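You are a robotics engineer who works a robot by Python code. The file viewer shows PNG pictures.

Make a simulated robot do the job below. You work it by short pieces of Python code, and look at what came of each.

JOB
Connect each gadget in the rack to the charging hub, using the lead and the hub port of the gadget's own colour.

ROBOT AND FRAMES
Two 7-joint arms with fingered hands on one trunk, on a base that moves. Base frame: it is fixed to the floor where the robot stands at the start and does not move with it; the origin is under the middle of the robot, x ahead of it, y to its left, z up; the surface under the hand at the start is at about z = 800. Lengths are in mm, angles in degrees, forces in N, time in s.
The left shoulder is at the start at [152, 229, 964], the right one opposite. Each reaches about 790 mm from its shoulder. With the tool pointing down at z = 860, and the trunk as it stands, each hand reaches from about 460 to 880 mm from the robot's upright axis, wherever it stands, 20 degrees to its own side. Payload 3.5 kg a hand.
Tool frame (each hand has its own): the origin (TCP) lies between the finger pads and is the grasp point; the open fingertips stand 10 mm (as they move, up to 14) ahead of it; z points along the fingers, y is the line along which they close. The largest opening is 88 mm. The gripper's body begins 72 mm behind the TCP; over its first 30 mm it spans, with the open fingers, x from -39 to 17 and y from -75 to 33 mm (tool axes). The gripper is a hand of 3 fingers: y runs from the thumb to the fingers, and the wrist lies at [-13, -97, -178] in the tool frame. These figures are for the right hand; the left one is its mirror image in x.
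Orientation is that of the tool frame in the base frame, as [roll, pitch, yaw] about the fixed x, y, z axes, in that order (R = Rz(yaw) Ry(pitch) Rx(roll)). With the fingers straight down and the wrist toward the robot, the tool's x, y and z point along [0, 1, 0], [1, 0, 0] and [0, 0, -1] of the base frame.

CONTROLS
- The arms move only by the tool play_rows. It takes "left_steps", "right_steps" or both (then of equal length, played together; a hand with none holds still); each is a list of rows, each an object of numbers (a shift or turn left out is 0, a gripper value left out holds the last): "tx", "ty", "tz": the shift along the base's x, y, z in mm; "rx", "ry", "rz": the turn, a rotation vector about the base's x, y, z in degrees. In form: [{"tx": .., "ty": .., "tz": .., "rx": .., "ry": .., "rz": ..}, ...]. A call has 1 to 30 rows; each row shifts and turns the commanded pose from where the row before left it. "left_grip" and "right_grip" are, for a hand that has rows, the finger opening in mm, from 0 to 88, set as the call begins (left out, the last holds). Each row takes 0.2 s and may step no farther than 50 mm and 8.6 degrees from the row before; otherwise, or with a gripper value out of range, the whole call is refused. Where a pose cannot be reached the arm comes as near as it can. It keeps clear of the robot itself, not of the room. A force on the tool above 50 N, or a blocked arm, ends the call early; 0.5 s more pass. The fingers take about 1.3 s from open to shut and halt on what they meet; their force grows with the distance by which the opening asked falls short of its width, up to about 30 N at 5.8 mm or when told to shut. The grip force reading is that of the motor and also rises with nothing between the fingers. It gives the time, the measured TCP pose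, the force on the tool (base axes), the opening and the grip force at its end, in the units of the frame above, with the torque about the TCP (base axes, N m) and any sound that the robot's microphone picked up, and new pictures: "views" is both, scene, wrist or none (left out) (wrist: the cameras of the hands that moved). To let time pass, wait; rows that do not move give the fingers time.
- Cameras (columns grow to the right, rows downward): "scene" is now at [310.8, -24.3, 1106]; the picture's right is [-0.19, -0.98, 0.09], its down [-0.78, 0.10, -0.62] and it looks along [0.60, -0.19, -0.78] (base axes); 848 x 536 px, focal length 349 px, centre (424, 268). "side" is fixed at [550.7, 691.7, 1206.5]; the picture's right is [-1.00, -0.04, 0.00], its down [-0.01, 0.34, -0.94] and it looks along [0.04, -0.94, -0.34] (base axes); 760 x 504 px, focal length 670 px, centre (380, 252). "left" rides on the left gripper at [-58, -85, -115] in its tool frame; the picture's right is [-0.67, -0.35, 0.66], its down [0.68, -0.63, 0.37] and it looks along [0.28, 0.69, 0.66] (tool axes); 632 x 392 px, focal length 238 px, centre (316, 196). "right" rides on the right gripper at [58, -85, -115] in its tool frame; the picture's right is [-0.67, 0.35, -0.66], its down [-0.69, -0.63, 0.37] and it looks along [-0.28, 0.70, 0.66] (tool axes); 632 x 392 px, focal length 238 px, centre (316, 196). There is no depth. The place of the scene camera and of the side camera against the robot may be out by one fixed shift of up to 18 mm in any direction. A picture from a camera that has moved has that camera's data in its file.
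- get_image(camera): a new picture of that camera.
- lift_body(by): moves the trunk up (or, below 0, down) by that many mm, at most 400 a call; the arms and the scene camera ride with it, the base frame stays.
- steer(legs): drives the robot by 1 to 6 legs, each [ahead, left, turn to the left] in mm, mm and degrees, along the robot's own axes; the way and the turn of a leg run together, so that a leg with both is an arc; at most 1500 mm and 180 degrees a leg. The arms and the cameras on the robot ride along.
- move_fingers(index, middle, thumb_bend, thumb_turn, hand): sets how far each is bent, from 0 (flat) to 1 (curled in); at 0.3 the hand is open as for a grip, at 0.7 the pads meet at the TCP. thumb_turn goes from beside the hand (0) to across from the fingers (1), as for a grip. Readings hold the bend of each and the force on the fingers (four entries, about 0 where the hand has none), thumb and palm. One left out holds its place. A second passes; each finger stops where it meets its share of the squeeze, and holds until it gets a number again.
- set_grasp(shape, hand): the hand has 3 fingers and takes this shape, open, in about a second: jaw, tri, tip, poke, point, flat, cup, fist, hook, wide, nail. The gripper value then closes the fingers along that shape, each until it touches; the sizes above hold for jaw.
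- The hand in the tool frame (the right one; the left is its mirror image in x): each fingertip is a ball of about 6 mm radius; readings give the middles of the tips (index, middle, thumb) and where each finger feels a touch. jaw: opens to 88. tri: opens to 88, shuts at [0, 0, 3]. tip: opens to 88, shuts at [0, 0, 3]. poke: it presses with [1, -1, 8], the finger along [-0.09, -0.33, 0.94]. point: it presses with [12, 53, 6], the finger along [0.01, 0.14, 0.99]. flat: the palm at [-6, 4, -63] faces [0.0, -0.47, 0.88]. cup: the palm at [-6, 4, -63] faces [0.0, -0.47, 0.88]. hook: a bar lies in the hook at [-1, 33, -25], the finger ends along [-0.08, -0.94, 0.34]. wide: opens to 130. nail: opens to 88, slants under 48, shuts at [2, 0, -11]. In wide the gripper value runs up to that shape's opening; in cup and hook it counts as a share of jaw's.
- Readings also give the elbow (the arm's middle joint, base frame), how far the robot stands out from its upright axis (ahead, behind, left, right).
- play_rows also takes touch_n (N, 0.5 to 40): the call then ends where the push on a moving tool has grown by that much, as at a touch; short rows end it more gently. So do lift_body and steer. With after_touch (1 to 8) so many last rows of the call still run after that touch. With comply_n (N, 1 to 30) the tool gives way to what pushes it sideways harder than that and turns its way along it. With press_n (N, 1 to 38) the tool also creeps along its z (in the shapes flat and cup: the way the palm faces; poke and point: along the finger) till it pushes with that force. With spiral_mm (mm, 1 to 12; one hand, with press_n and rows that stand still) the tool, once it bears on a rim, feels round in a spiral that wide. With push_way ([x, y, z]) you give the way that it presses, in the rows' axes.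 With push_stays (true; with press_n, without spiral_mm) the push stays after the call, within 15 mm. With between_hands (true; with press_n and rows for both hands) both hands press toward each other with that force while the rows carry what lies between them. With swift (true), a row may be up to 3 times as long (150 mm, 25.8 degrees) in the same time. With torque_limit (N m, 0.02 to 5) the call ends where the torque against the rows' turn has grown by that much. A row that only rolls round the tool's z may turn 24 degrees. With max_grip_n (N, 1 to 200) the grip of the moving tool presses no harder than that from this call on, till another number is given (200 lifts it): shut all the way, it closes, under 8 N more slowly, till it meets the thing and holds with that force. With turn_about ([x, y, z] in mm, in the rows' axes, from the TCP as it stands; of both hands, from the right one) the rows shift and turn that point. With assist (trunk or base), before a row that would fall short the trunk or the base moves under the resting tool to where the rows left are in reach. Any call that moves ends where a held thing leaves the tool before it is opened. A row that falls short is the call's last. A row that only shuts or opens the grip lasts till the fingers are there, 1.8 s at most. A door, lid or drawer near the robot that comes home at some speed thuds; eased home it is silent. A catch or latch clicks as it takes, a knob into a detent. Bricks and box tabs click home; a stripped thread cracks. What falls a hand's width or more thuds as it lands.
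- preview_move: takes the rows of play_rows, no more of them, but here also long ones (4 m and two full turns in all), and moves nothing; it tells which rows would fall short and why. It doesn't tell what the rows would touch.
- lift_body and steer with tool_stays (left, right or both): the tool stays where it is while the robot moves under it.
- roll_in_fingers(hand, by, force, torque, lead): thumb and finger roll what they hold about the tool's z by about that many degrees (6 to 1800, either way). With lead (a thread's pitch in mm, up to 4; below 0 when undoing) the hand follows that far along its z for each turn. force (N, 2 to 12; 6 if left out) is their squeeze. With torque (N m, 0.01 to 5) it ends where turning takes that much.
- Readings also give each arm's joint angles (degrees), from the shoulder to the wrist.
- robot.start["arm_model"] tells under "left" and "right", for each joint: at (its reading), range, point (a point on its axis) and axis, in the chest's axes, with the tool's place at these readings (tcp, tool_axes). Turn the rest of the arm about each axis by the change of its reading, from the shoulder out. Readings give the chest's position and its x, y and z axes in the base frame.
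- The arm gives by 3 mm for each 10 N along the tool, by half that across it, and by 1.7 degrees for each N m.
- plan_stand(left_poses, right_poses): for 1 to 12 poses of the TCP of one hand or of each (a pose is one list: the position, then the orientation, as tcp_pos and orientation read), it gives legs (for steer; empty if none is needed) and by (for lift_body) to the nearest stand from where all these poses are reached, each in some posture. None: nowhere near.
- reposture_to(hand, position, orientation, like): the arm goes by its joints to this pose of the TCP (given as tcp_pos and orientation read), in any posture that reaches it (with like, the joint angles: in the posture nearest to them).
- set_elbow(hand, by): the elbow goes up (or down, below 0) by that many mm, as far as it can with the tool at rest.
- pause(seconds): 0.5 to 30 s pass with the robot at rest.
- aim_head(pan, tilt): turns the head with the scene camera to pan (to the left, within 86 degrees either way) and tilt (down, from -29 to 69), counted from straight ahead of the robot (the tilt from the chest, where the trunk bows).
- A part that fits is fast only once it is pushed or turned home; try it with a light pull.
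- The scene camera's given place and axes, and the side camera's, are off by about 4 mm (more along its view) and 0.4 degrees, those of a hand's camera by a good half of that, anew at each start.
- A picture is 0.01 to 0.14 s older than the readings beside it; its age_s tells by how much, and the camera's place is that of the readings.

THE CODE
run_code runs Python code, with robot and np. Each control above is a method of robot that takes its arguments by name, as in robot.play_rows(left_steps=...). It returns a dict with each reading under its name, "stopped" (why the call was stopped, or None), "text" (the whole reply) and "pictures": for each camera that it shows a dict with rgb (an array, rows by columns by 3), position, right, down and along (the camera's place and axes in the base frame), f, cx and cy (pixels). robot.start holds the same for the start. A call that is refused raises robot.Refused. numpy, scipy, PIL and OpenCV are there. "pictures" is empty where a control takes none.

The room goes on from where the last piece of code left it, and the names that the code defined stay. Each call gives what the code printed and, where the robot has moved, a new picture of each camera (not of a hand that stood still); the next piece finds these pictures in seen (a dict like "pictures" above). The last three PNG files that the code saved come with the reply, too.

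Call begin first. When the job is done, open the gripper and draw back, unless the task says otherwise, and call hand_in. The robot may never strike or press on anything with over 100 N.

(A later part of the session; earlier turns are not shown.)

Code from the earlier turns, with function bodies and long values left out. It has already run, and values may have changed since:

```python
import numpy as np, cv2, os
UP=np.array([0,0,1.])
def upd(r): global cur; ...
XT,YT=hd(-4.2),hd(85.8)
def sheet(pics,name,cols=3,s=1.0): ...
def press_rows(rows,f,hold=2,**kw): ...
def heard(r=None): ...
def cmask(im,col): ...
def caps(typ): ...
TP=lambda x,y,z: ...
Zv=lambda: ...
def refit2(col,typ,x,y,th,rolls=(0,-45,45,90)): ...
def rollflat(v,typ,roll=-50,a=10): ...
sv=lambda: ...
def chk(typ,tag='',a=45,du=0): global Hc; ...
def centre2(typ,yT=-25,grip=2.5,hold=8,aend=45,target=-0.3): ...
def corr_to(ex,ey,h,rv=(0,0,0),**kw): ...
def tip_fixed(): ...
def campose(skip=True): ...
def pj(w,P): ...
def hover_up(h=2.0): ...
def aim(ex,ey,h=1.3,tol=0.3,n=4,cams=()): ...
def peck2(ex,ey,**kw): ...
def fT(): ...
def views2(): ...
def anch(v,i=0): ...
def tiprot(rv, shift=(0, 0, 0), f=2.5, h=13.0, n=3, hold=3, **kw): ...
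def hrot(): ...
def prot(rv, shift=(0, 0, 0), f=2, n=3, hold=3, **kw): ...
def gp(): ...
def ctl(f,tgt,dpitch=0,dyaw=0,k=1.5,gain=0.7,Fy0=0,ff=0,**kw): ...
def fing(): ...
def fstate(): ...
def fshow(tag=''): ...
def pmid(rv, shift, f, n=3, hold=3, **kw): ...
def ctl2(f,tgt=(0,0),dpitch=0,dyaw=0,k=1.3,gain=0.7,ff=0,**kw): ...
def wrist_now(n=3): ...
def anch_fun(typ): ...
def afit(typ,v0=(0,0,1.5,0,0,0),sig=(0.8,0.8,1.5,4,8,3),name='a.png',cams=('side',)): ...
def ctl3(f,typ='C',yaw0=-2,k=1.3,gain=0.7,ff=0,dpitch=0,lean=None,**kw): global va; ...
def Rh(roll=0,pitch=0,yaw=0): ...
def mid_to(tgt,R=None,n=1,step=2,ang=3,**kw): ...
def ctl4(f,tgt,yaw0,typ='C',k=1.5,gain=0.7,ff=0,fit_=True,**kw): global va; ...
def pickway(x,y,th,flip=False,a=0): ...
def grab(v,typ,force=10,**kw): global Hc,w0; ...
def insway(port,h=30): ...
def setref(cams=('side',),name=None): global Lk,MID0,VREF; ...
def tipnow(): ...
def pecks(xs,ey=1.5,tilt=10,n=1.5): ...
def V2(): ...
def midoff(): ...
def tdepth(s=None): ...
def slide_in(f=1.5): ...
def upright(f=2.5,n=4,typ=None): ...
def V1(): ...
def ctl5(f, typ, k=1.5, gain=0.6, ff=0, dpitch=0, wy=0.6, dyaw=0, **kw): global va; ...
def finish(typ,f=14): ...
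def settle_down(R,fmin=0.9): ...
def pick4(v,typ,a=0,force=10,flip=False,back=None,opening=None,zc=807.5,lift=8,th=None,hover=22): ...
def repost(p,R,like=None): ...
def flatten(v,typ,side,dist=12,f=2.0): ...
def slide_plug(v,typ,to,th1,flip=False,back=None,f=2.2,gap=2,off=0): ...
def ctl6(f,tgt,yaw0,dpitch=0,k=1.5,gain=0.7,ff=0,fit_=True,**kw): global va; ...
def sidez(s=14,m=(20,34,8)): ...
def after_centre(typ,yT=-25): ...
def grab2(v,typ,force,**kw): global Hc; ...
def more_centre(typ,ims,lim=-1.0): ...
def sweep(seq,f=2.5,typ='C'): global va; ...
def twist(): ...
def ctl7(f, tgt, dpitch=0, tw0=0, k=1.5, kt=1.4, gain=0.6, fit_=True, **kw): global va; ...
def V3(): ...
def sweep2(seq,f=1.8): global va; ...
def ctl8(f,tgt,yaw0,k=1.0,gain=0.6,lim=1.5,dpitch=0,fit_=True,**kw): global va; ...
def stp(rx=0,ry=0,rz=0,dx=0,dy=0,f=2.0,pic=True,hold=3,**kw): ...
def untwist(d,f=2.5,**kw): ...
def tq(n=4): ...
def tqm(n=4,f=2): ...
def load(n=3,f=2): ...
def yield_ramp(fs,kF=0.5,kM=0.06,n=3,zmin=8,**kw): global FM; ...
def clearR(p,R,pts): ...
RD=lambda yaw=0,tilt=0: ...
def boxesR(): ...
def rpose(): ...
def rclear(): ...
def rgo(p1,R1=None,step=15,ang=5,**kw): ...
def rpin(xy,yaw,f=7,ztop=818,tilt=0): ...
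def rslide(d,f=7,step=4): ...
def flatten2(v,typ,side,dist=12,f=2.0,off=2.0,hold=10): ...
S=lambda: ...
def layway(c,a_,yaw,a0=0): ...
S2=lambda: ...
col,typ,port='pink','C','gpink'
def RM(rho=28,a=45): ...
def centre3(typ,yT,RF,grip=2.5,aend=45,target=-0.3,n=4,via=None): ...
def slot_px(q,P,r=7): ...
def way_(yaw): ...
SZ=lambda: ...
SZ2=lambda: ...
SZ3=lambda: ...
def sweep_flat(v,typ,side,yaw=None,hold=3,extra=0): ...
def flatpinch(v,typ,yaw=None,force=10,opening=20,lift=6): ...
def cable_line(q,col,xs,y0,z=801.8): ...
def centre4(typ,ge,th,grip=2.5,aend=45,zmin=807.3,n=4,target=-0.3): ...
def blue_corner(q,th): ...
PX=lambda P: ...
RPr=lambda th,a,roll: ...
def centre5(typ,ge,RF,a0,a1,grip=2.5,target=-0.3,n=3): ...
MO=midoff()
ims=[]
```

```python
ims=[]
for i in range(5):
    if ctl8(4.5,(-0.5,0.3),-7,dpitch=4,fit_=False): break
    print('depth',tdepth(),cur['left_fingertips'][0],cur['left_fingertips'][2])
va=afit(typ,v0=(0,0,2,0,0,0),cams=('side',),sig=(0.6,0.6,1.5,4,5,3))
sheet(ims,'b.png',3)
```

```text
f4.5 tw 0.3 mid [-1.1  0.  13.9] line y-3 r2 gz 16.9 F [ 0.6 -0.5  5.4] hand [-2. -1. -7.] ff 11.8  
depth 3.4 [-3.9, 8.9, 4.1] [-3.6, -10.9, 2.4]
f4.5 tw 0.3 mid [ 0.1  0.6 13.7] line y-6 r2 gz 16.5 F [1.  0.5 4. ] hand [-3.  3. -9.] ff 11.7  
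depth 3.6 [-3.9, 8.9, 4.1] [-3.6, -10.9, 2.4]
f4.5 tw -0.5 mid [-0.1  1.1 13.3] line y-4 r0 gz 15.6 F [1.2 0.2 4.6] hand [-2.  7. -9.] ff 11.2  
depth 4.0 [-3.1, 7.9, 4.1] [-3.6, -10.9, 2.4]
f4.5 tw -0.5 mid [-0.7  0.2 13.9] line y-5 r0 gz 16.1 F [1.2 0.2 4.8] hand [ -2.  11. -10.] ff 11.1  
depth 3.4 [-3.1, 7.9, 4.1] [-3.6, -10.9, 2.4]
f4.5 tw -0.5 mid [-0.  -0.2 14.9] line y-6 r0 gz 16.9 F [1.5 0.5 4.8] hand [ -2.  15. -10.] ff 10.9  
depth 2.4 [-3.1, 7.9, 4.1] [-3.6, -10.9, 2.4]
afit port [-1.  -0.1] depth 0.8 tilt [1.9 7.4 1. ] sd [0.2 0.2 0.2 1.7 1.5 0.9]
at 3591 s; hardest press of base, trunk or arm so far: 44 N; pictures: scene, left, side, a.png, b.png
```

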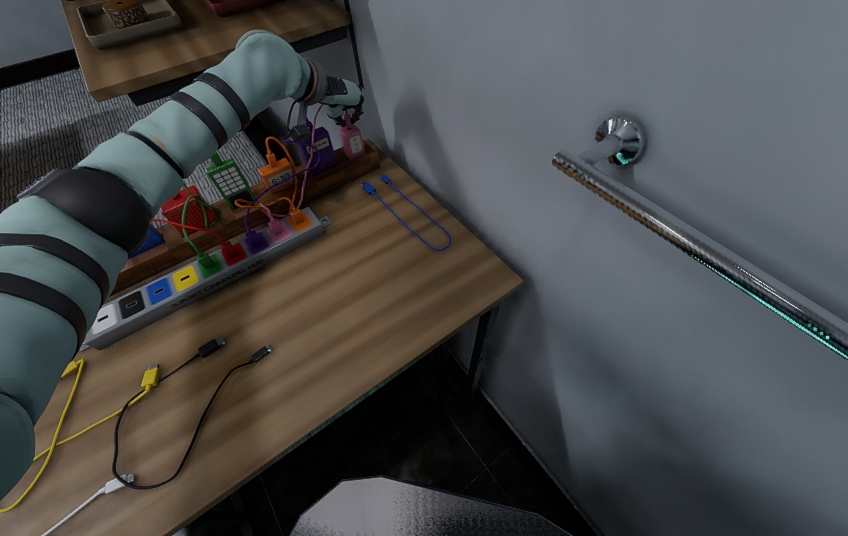

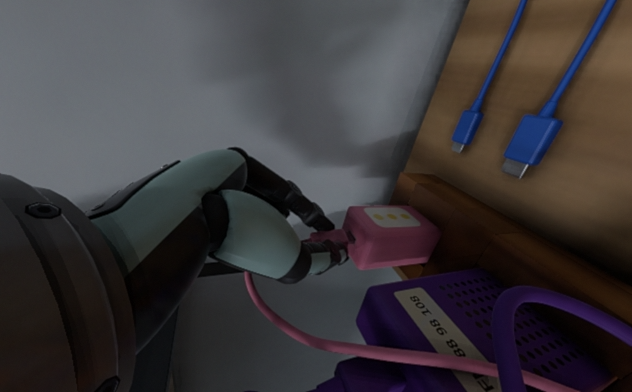

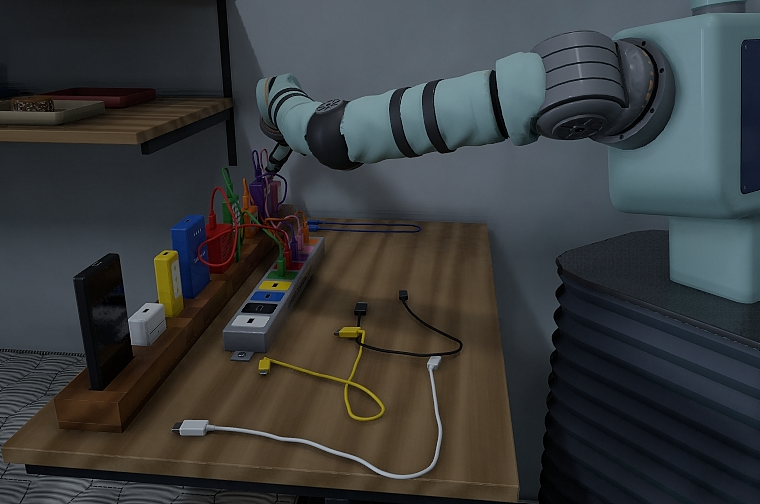

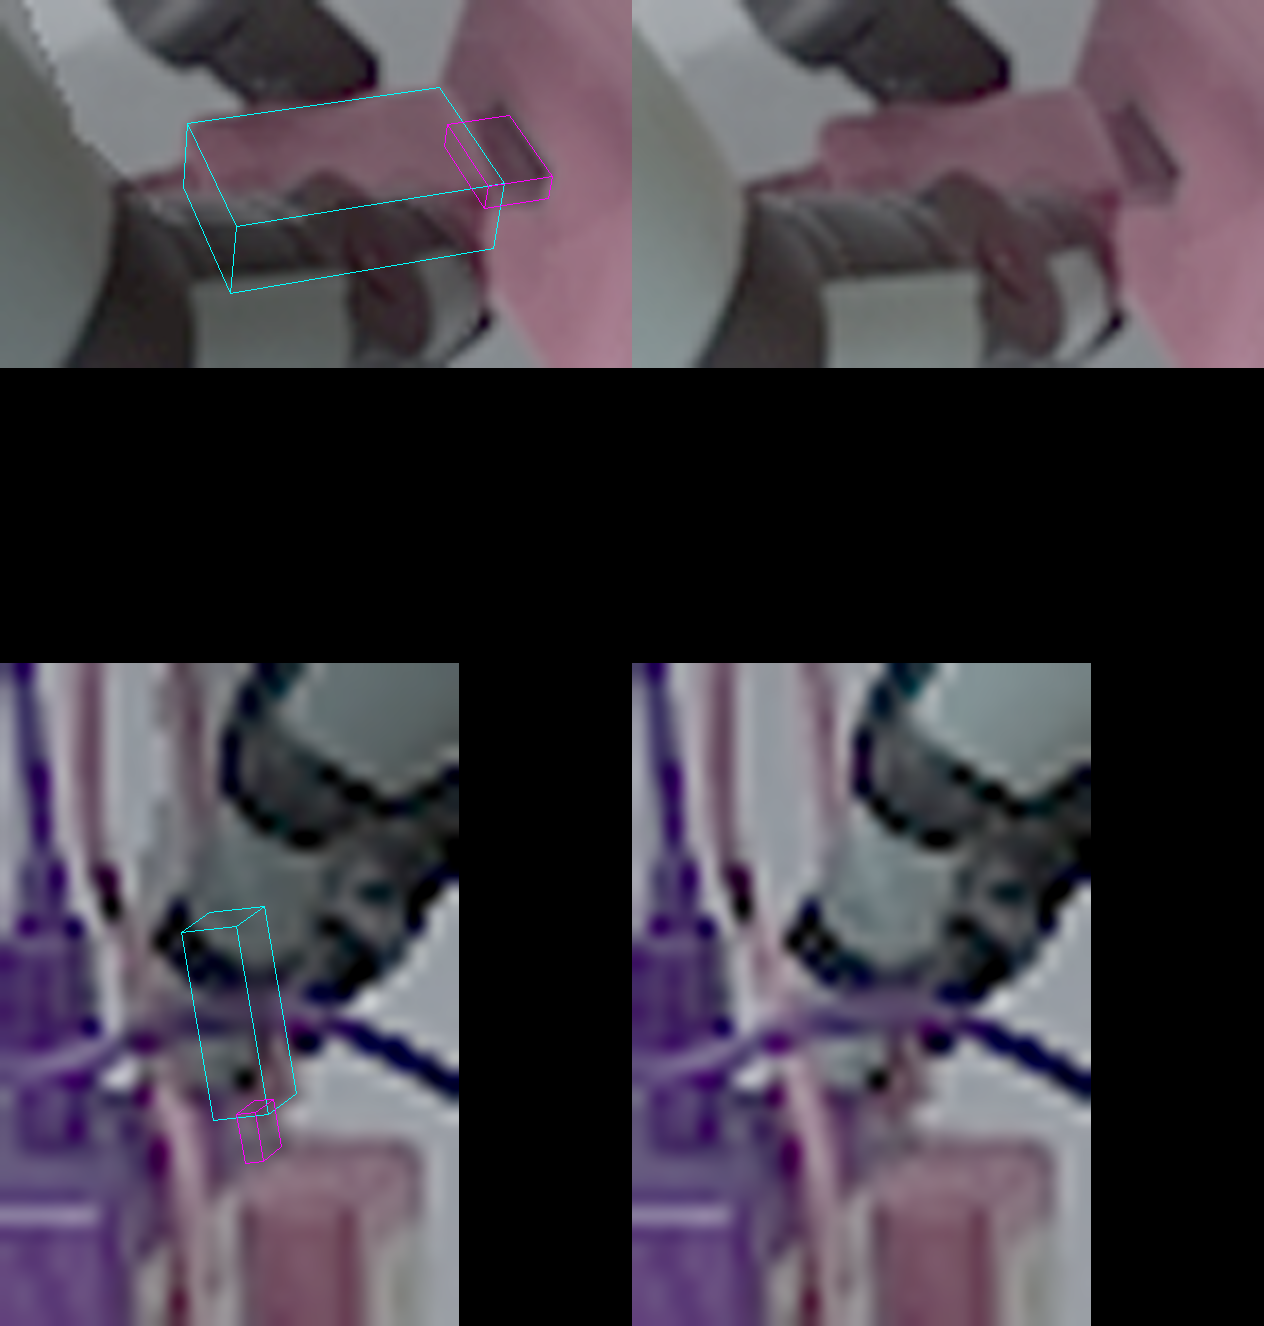

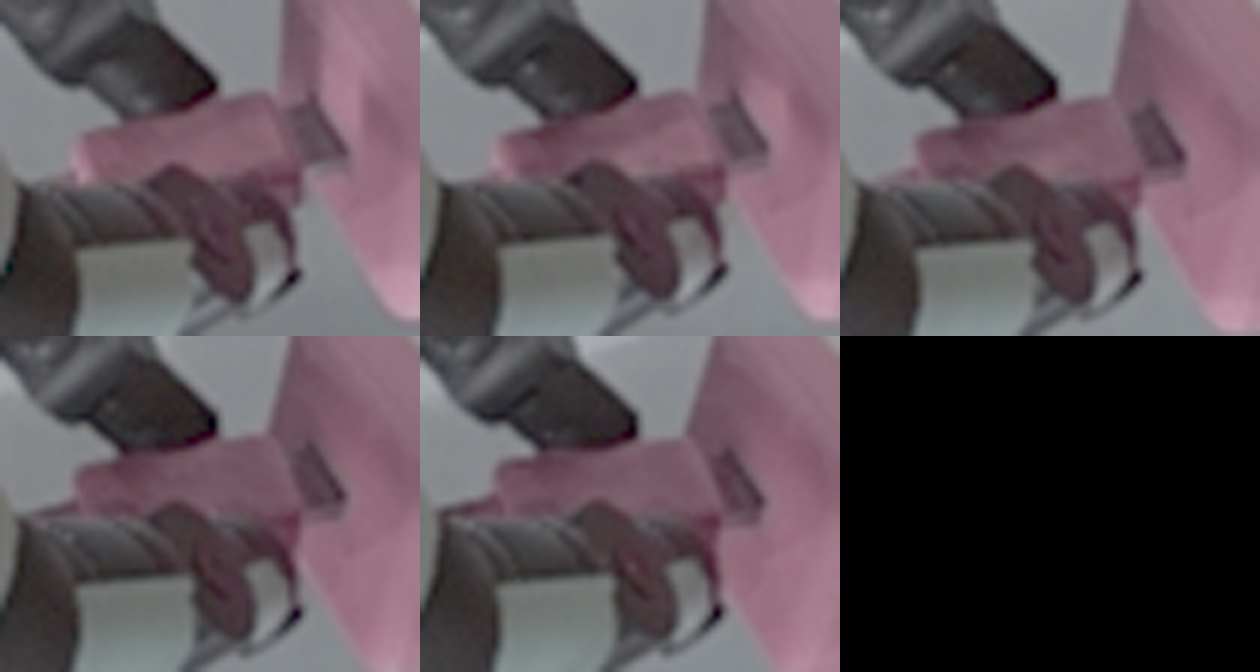

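```python
ims=[]
press_rows([],2.5,hold=4,left_grip=0,max_grip_n=6);fshow('eased')
va=afit(typ,v0=np.r_[-0.5,0,1.2,0,4,0],cams=(),sig=(0.6,0.6,1.5,4,6,3),name=None);ims.extend(V1())
for i in range(2):
    stp(dx=-0.8,f=2.5,pic=False)
    va=afit(typ,v0=np.r_[-0.5,0,1.2,0,va[4]*0.5,0],cams=(),sig=(0.6,0.6,1.5,4,6,3),name='a.png');ims.extend(V1())
sheet(ims,'b.png',3)
```

```text
eased mid [ 2.   0.3 15.7] line y-9 r-3 gz 16.6 F [0.6 0.4 3.2] hand [ -2.  15. -10.] ff 7.1  
afit port [-1.  -0.7] depth 0.7 tilt [ 2.5 15.4  2.2] sd [0.2 0.3 0.2 1.8 1.6 1.2]
(0.0,0.0,0.0|-0.8,0.0) f2.5 tw 0.5 mid [ 1.2 -1.1 15.3] line y-11 r-2 gz 16.0 F [0.5 0.8 1.6] hand [ -2.  15. -10.] ff 6.8  
afit port [-1.4 -0.5] depth 0.6 tilt [ 4.6 15.   2.2] sd [0.2 0.3 0.2 1.7 1.5 1.3]
(0.0,0.0,0.0|-0.8,0.0) f2.5 tw 1.2 mid [ 0.2 -0.7 14.3] line y-12 r1 gz 14.6 F [ 0.8 -0.1  2. ] hand [ -2.  15. -10.] ff 6.4  
afit port [-1.3  0. ] depth 1.6 tilt [3.4 8.6 0.7] sd [0.4 0.4 0.3 2.3 2.  1.5]
at 3594 s; hardest press of base, trunk or arm so far: 44 N; pictures: scene, side, a.png, b.png
```

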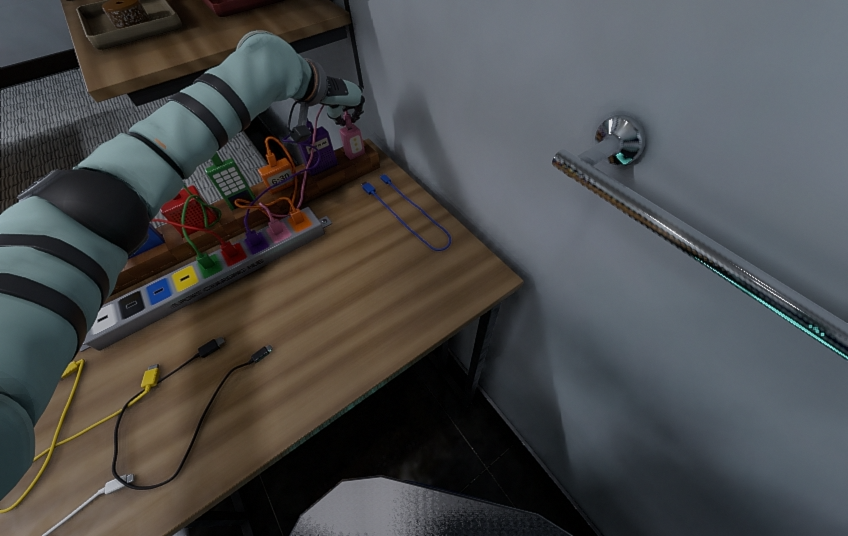

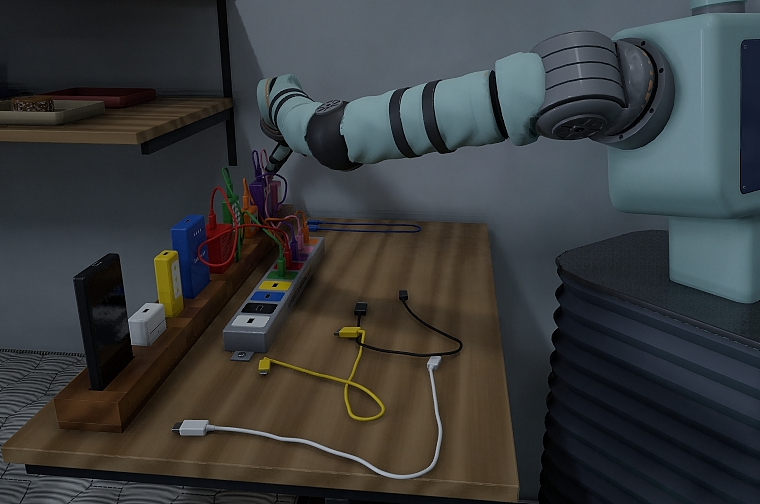

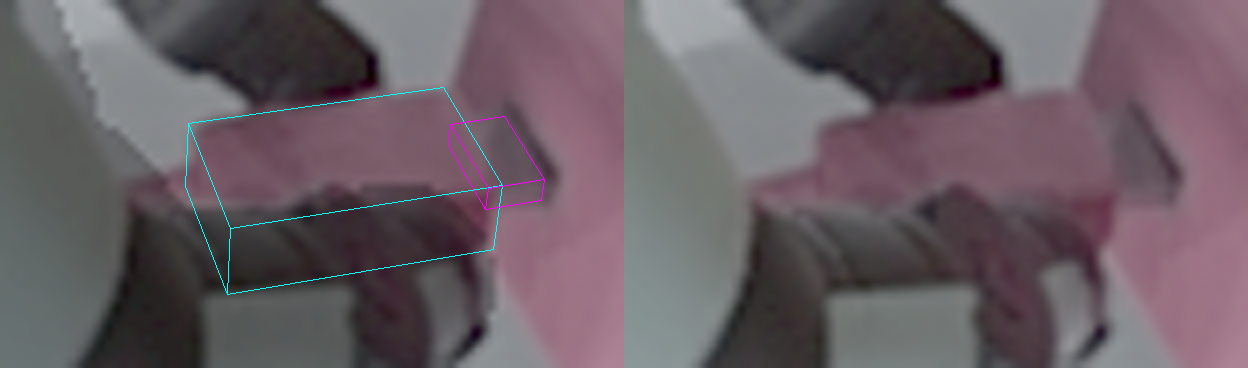

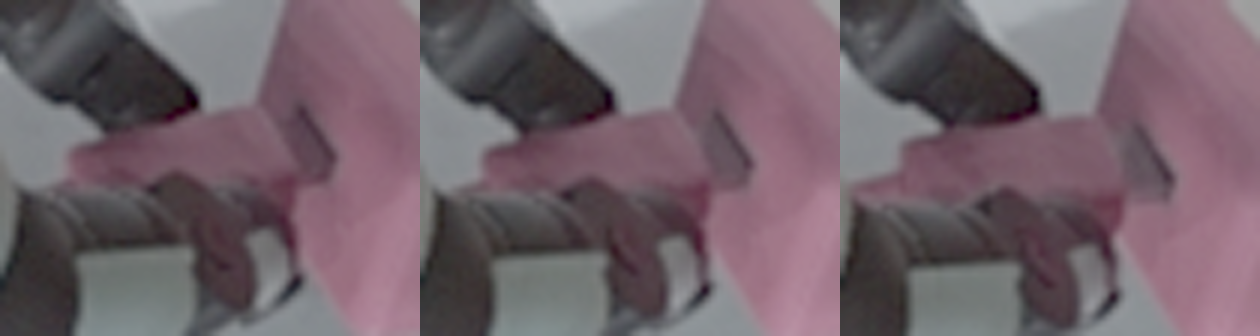

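```python
ims=[]
for i in range(4):
    F=fT()
    stp(dx=float(np.clip(-va[4]*0.15,-0.9,0.9)),dy=float(np.clip(va[3]*0.1,-0.4,0.4)),rx=float(np.clip(F[1],-1,1)),f=3,pic=False)
    va=afit(typ,v0=np.r_[-0.8,0,va[2],0,va[4]*0.5,0],cams=(),sig=(0.5,0.5,1.5,4,6,3),name='a.png');ims.extend(V1())
    if abs(va[4])<2: break
sheet(ims,'b.png',4)
```

```text
(-0.1,0.0,0.0|-0.9,0.3) f3.0 tw 0.9 mid [-0.6 -1.  15.1] line y-10 r2 gz 15.1 F [ 0.9 -0.5  2.9] hand [ -2.  15. -10.] ff 6.9  
afit port [-1.4  0.3] depth 0.9 tilt [ 1.1  4.  -0.9] sd [0.2 0.2 0.3 2.  1.7 1.5]
(-0.5,0.0,0.0|-0.6,0.1) f3.0 tw 0.9 mid [-1.2 -0.8 15. ] line y-10 r1 gz 15.0 F [ 0.6 -0.   2.8] hand [ -3.  15. -11.] ff 7.0  
afit port [-1.6  0.3] depth 1.0 tilt [ 1.4  4.1 -1.6] sd [0.2 0.2 0.2 2.  1.7 1.5]
(-0.0,0.0,0.0|-0.6,0.1) f3.0 tw 1.7 mid [ 0.4  0.3 14.8] line y-13 r0 gz 15.1 F [ 0.5 -0.1  2.6] hand [ -3.  15. -11.] ff 7.1  
afit port [-1.7  0.3] depth 1.1 tilt [ 1.6  5.6 -0.4] sd [0.2 0.2 0.2 1.9 1.6 1.6]
(-0.1,0.0,0.0|-0.8,0.2) f3.0 tw 1.7 mid [-0.7  0.4 14.5] line y-13 r0 gz 14.9 F [ 1.4 -0.3  3.1] hand [ -3.  15. -11.] ff 6.9  
afit port [-2.   0.1] depth 1.5 tilt [ 0.8  2.9 -0.9] sd [0.2 0.2 0.2 2.  1.6 1.6]
at 3599 s; hardest press of base, trunk or arm so far: 44 N; pictures: scene, side, a.png, b.png
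```

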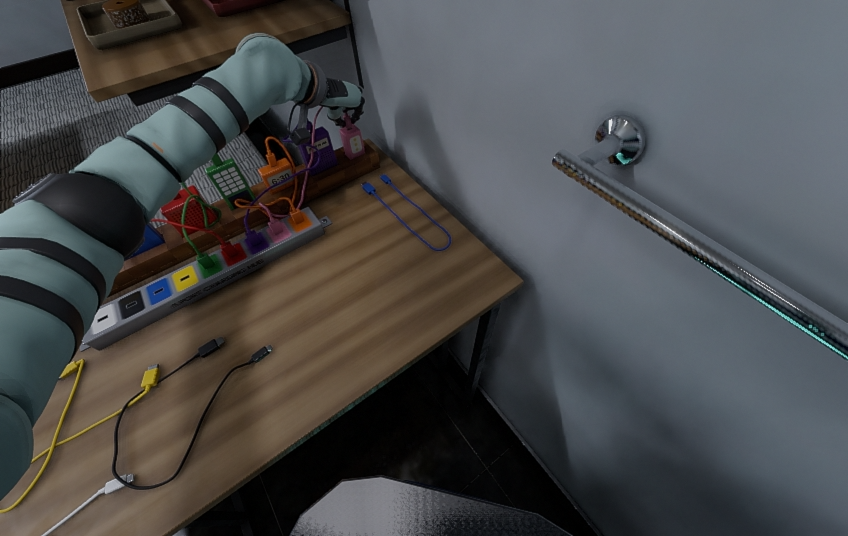

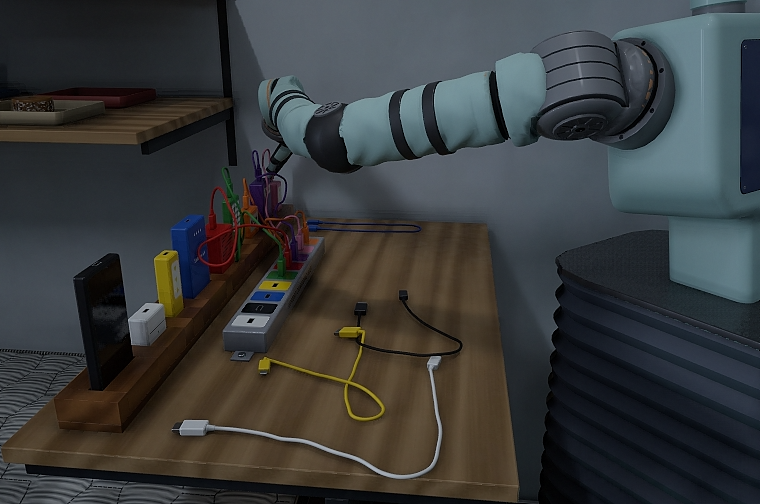

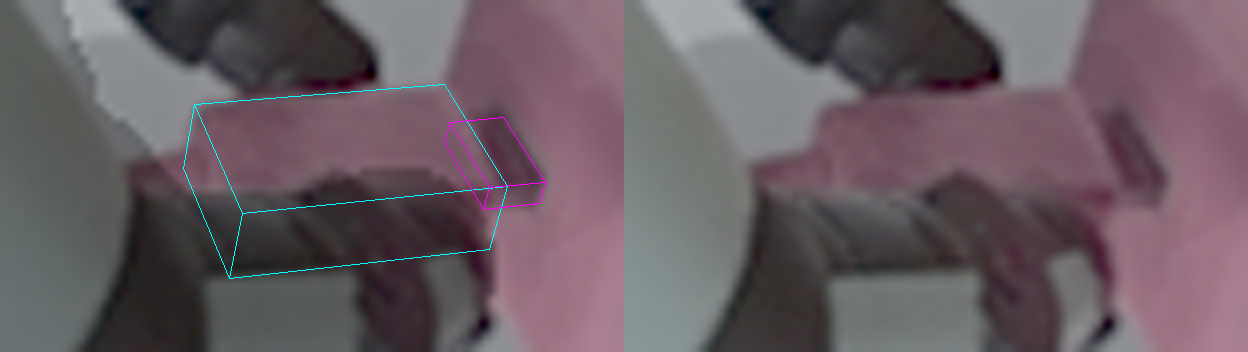

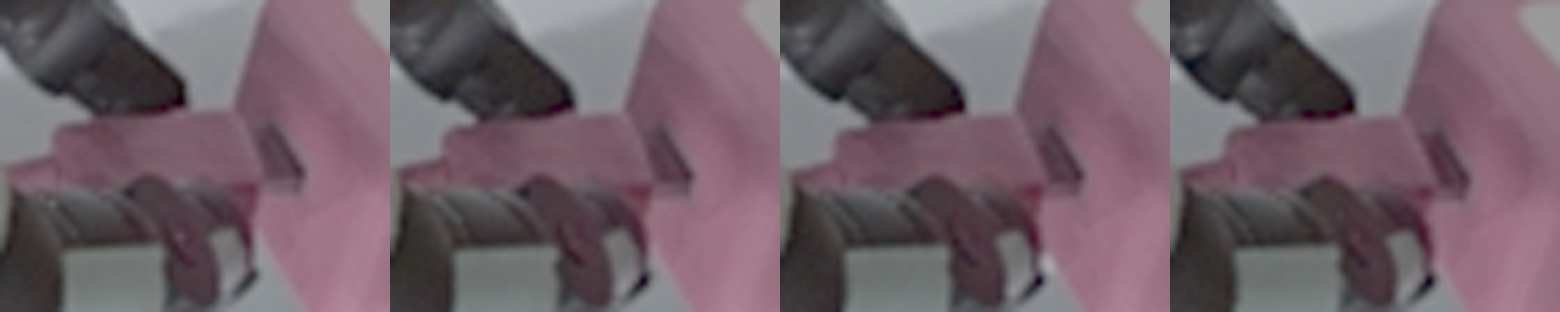

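```python
ims=[]
press_rows([],3,hold=4,left_grip=0,max_grip_n=10);fshow('firm')
va=afit(typ,v0=np.r_[-1,0,va[2],0,va[4]*0.5,0],cams=(),sig=(0.7,0.5,1.5,4,6,3),name=None);ims.extend(V1())
for f in (5,7,9,11):
    F=fT()
    stp(dx=float(np.clip(-va[4]*0.12+0.25*F[0],-0.7,0.7)),dy=float(np.clip(va[3]*0.1,-0.4,0.4)),rx=float(np.clip(F[1],-1,1)),f=f,pic=False);h_=heard()
    va=afit(typ,v0=np.r_[-1,0,va[2],0,va[4]*0.5,0],cams=(),sig=(0.7,0.5,1.5,4,6,3),name='a.png');ims.extend(V1())
    if h_ or abs(va[4])>9: break
sheet(ims,'b.png',3)
```

```text
firm mid [-1.7  0.4 14.3] line y-9 r-0 gz 14.7 F [1.1 0.2 2.9] hand [ -3.  15. -11.] ff 10.6  
afit port [-1.9  0.3] depth 1.3 tilt [ 0.9  1.4 -1.2] sd [0.2 0.2 0.3 2.  1.6 1.4]
(0.2,0.0,0.0|0.1,0.1) f5.0 tw 1.4 mid [-0.9  1.2 13.3] line y-12 r1 gz 13.5 F [ 0.5 -0.2  4. ] hand [ -3.  15. -11.] ff 10.7  
afit port [-1.8  1.2] depth 1.8 tilt [-2.4 -0.4  2.7] sd [0.2 0.2 0.3 2.  1.6 1.4]
(-0.2,0.0,0.0|0.2,-0.2) f7.0 tw 1.4 mid [-1.8  0.5 13.6] line y-12 r1 gz 13.9 F [ 0.9 -0.4  6.1] hand [ -3.  15. -11.] ff 10.8  
afit port [-1.5 -0.1] depth 1.4 tilt [ 0.6 -0.7 -1. ] sd [0.2 0.2 0.3 1.8 1.4 1.4]
(-0.4,0.0,0.0|0.3,0.1) f9.0 tw 1.6 mid [-1.7  1.2 12.3] line y-14 r-2 gz 12.9 F [ 1.2 -0.2  8.1] hand [ -3.  15. -11.] ff 11.5  
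afit port [-2.4  0.8] depth 2.0 tilt [-0.4 -0.6 -0.1] sd [0.1 0.2 0.2 1.9 1.5 1.4]
(-0.2,0.0,0.0|0.4,-0.0) f11.0 tw 1.6 mid [-1.7  1.9 12. ] line y-13 r-2 gz 12.7 F [ 0.8  0.  10.4] hand [ -4.  15. -11.] ff 11.7  
afit port [-1.8  0.8] depth 1.9 tilt [0.4 0.  1.5] sd [0.2 0.2 0.2 1.7 1.3 1.4]
at 3605 s; hardest press of base, trunk or arm so far: 44 N; pictures: scene, side, a.png, b.png
```

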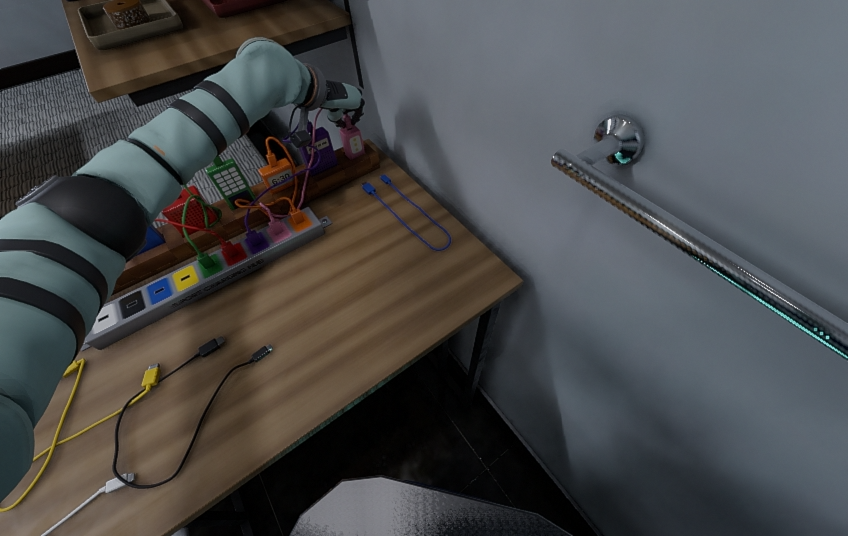

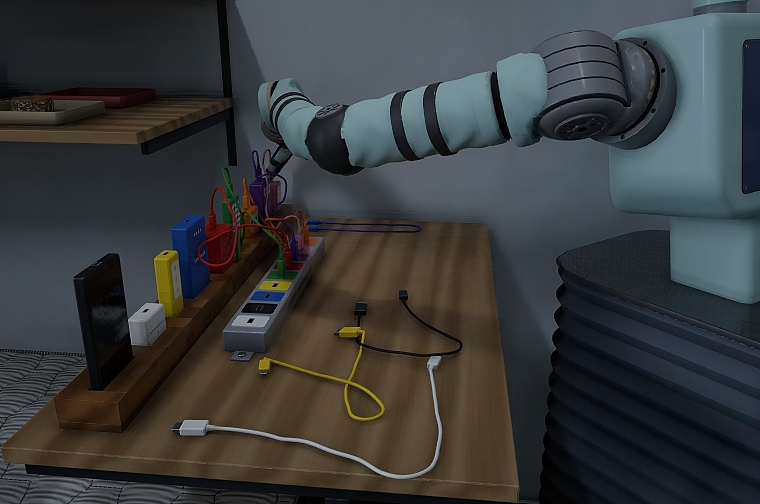

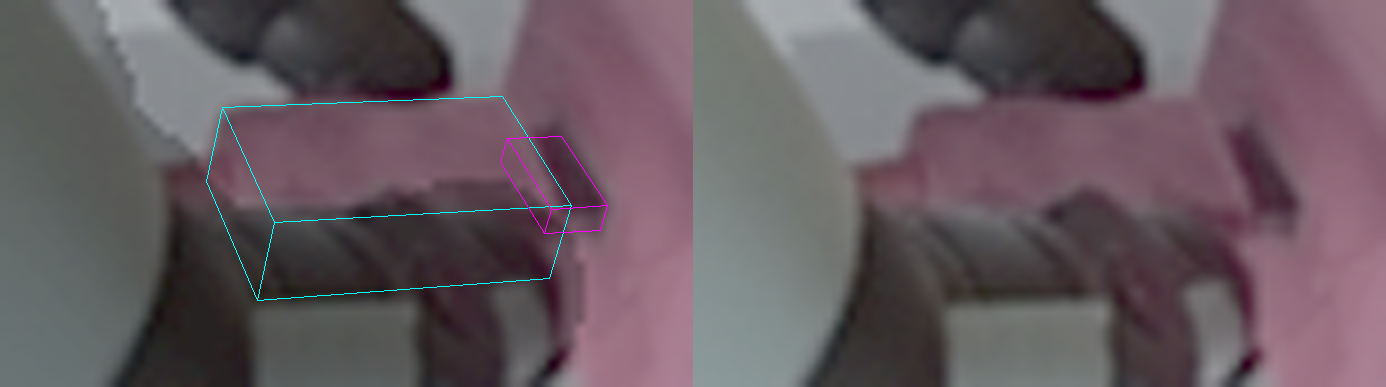

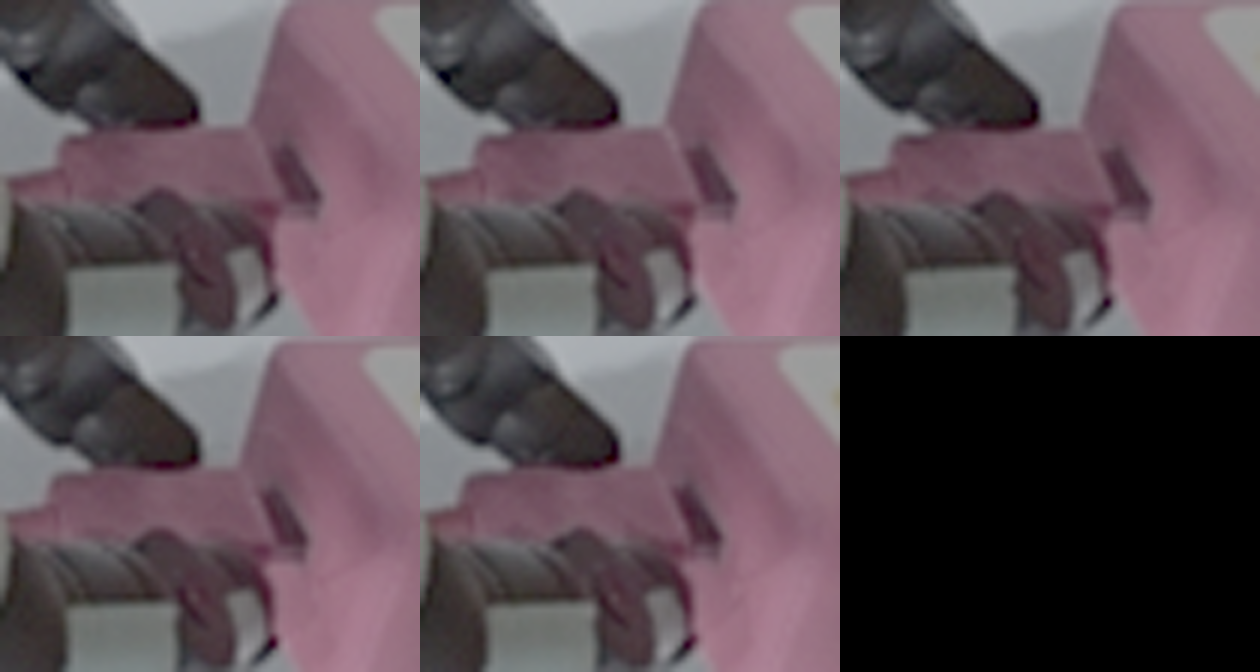

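```python
ims=[]
for f in (12.3,13.3,14.3):
    F=fT()
    stp(dx=float(np.clip(-va[4]*0.12+0.3*F[0],-0.7,0.7)),dy=float(np.clip(va[3]*0.1,-0.4,0.4)),rx=float(np.clip(F[1],-1,1)),f=f,pic=False,hold=4);h_=heard()
    va=afit(typ,v0=np.r_[-1,0,va[2]+(3 if h_ else 0),0,va[4]*0.5,0],cams=(),sig=(0.7,0.5,1.5,4,6,3),name='a.png');ims.extend(V1())
    if h_ or abs(va[4])>9: break
sheet(ims,'b.png',3)
```

```text
(0.0,0.0,0.0|0.2,0.0) f12.3 tw 2.4 mid [-3.1  1.6 11.5] line y-13 r3 gz 12.1 F [ 1.1  0.  12. ] hand [ -4.  15. -11.] ff 11.6  
afit port [-2.1  0.9] depth 2.2 tilt [-1.4 -2.7  3.1] sd [0.1 0.2 0.3 1.8 1.4 1. ]
(0.0,0.0,0.0|0.7,-0.1) f13.3 tw 2.4 mid [-2.5  1.   9.9] line y-13 r3 gz 10.6 F [ 0.7  1.6 12.1] hand [ -4.  15. -11.] ff 10.6  
afit port [-1.8  0.9] depth 2.2 tilt [-0.6 -3.2  2.3] sd [0.2 0.2 0.2 1.5 1.2 0.9]
(1.0,0.0,0.0|0.6,-0.1) f14.3 tw 1.8 mid [-2.5 -0.1  8.2] line y-13 r2 gz 9.1 F [ 0.1  1.1 13.5] hand [ -3.  15. -11.] ff 10.7  
afit port [-1.9  0.6] depth 3.0 tilt [4.6 1.7 0.8] sd [0.2 0.2 0.2 1.5 1.3 1. ]
at 3609 s; hardest press of base, trunk or arm so far: 44 N; pictures: scene, left, side, a.png, b.png
```

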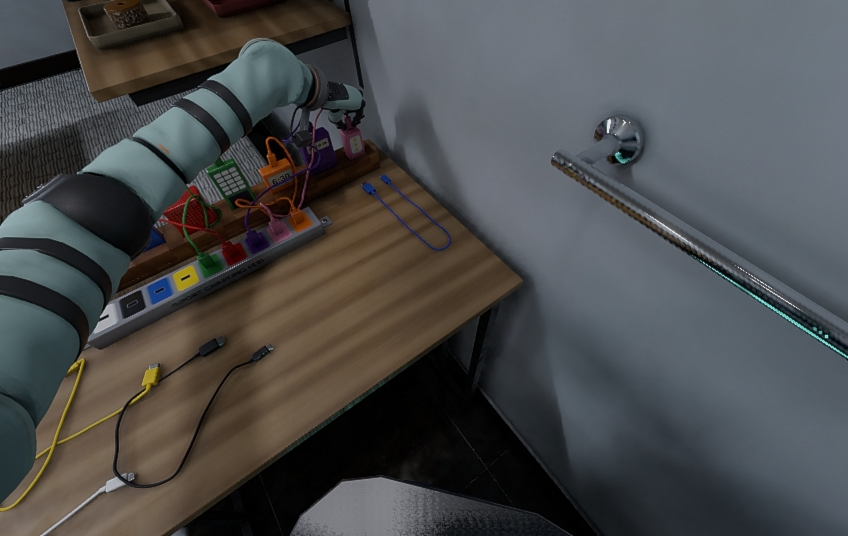

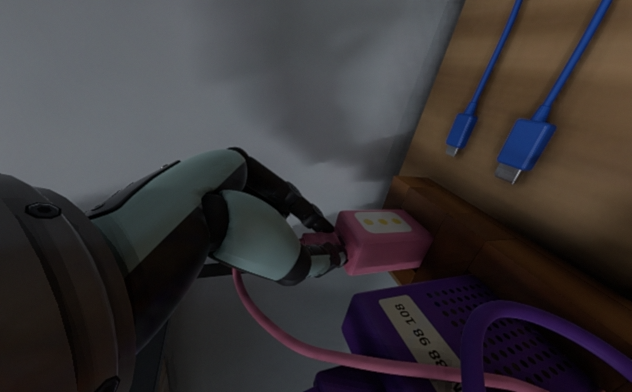

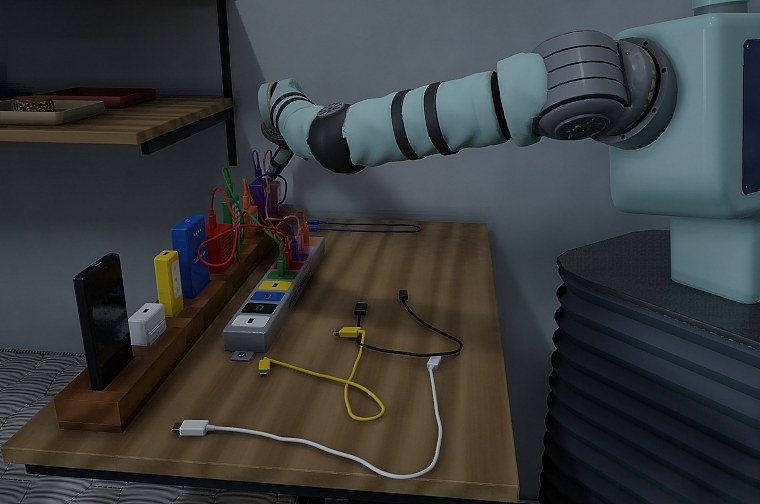

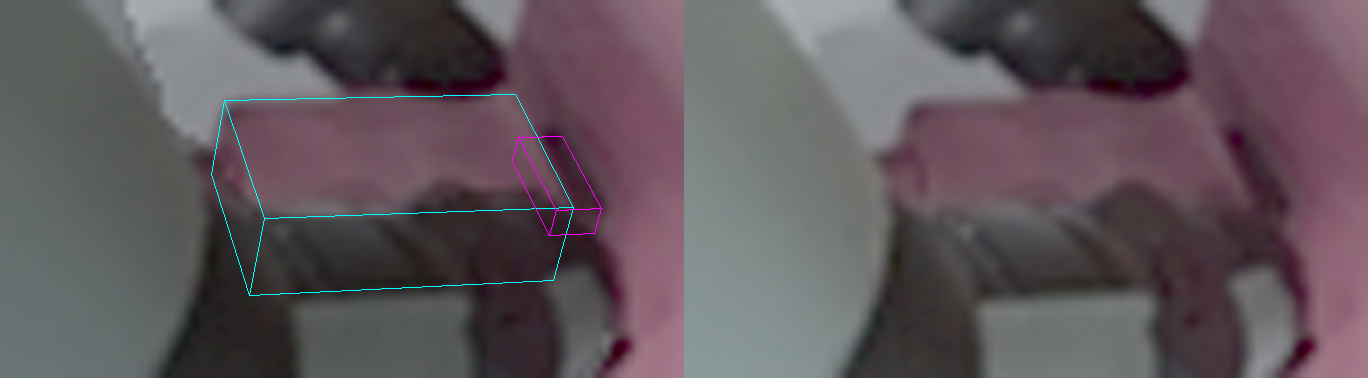

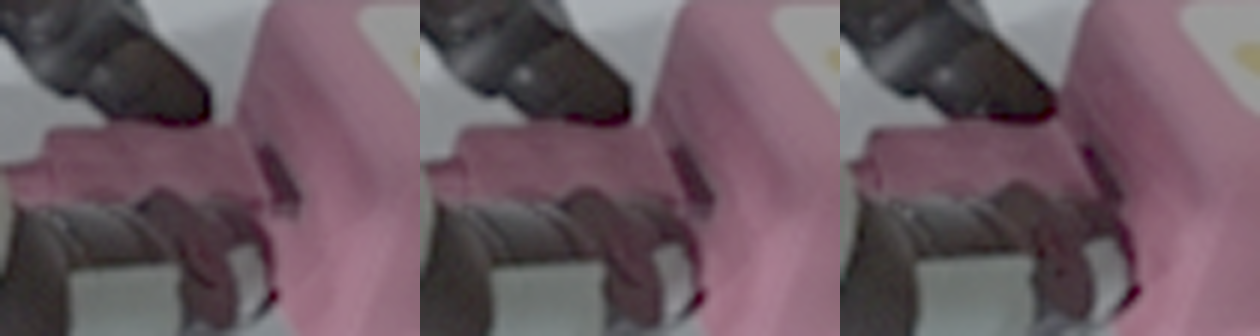

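```python
ims=[]
stp(dx=0.6,f=5,pic=False,hold=4);stp(dx=0.3,f=1.2,pic=False,hold=5)
va=afit(typ,v0=np.r_[-1,0,3,0,0,0],cams=(),sig=(0.7,0.5,1.5,4,6,3),name='a.png');ims.extend(V1())
sheet(ims,'b.png',3)
```

```text
(0.0,0.0,0.0|0.6,0.0) f5.0 tw 3.0 mid [-0.2  0.6  9.1] line y-16 r3 gz 10.0 F [-0.8  0.7  5.3] hand [ -3.  15. -11.] ff 10.8  
(0.0,0.0,0.0|0.3,0.0) f1.2 tw 2.8 mid [ 0.1  1.1 11.2] line y-15 r4 gz 12.0 F [-0.7 -0.4  1.3] hand [ -3.  15. -11.] ff 10.8  
afit port [0.5 0.4] depth 1.9 tilt [4.7 3.9 0.3] sd [0.2 0.2 0.2 1.6 1.3 1.4]
at 3612 s; hardest press of base, trunk or arm so far: 44 N; pictures: scene, side, a.png, b.png
```

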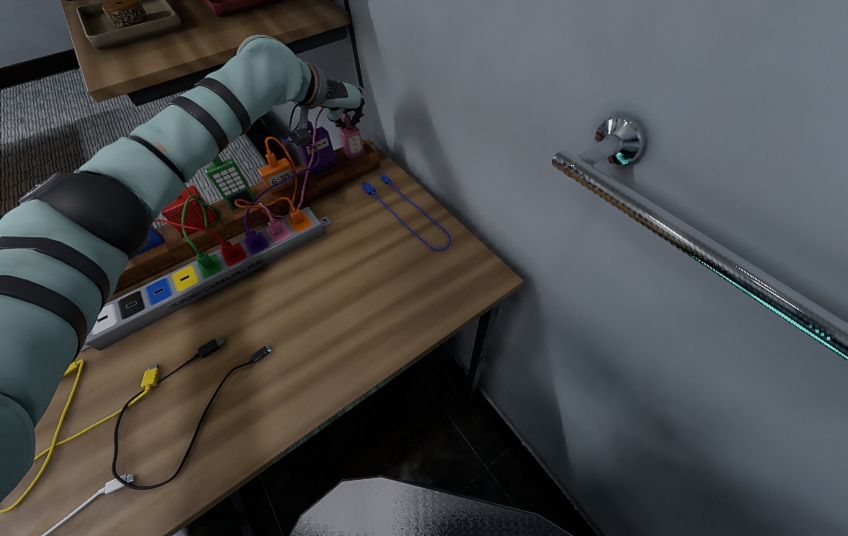

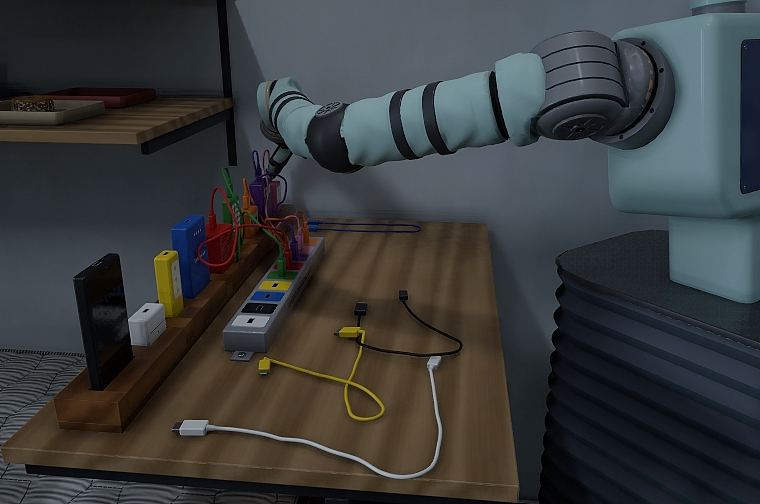

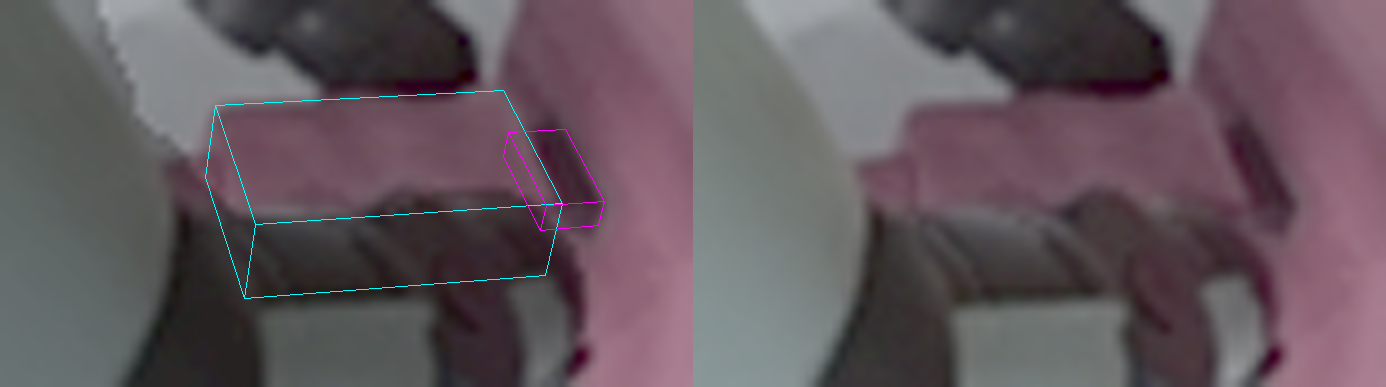

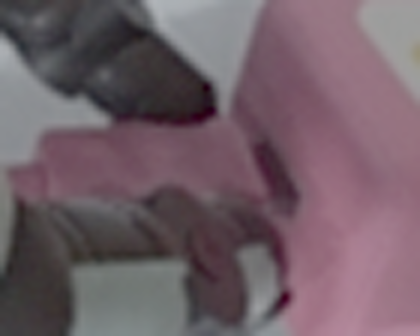

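```python
ims=[]
press_rows([],3,hold=4,left_grip=0,max_grip_n=14.5);fshow('firm')
def pstep(f,rz=0,hold=3,kx=0.12):
    global va
    F=fT()
    stp(dx=float(np.clip(-va[4]*kx+0.3*F[0],-0.7,0.7)),dy=float(np.clip(va[3]*0.08,-0.4,0.4)),rx=float(np.clip(F[1],-1,1)),rz=rz,f=f,pic=False,hold=hold);h_=heard()
    va=afit(typ,v0=np.r_[va[:2]*0.7,va[2]+(3 if h_ else 0),va[3]*0.3,va[4]*0.5,0],cams=(),sig=(0.7,0.5,1.5,4,6,3),name='a.png');ims.extend(V1())
    return bool(h_)
va=afit(typ,v0=np.r_[0,0,2,0,0,0],cams=(),sig=(0.7,0.5,1.5,4,6,3),name=None);ims.extend(V1())
for f,rz in ((7,3),(10,3),(12.5,-3),(14.5,2)):
    if pstep(f,rz) or abs(va[4])>9: break
sheet(ims,'b.png',3)
```

```text
firm mid [ 0.9 -0.2  9. ] line y-10 r1 gz 9.9 F [-0.5  0.5  1.6] hand [ -3.  15. -11.] ff 14.3  
afit port [-0.1  0.8] depth 2.5 tilt [1.1 3.1 1.3] sd [0.1 0.2 0.2 1.8 1.4 1.5]
(0.5,0.0,3.0|-0.5,0.1) f7.0 tw 2.0 mid [ 0.2 -0.9  9.3] line y-9 r6 gz 9.5 F [-1.1  0.4  5.3] hand [-2. 15. -7.] ff 14.8  
afit port [-0.8  0.5] depth 2.1 tilt [4.  2.8 0.5] sd [0.2 0.2 0.2 1.9 1.6 1.9]
(0.4,0.0,3.0|-0.7,0.3) f10.0 tw 2.7 mid [-1.  -1.1  7.8] line y-7 r8 gz 7.6 F [-0.9 -0.6  8.6] hand [-2. 15. -4.] ff 15.3  
afit port [-1.5  0.8] depth 3.1 tilt [ 1.9 -2.2  1.8] sd [0.2 0.3 0.2 1.8 1.7 2.1]
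(-0.6,0.0,-3.0|0.0,0.1) f12.5 tw 3.8 mid [-0.1 -0.6  6.6] line y-12 r8 gz 6.3 F [-0.9 -0.1 11.7] hand [-3. 15. -7.] ff 15.5  
afit port [-1.   0.9] depth 3.3 tilt [ 0.7 -5.5  1. ] sd [0.2 0.3 0.2 1.6 1.3 1.9]
(-0.1,0.0,2.0|0.4,0.1) f14.5 tw 3.8 mid [-0.5  0.3  7.4] line y-11 r8 gz 7.0 F [-1.5  0.2 14.5] hand [-3. 15. -6.] ff 16.9  
afit port [-0.5  0.9] depth 2.9 tilt [ 1.9 -4.7 -0.3] sd [0.2 0.3 0.3 2.1 1.8 2.5]
at 3618 s; hardest press of base, trunk or arm so far: 44 N; pictures: scene, left, side, a.png, b.png
```

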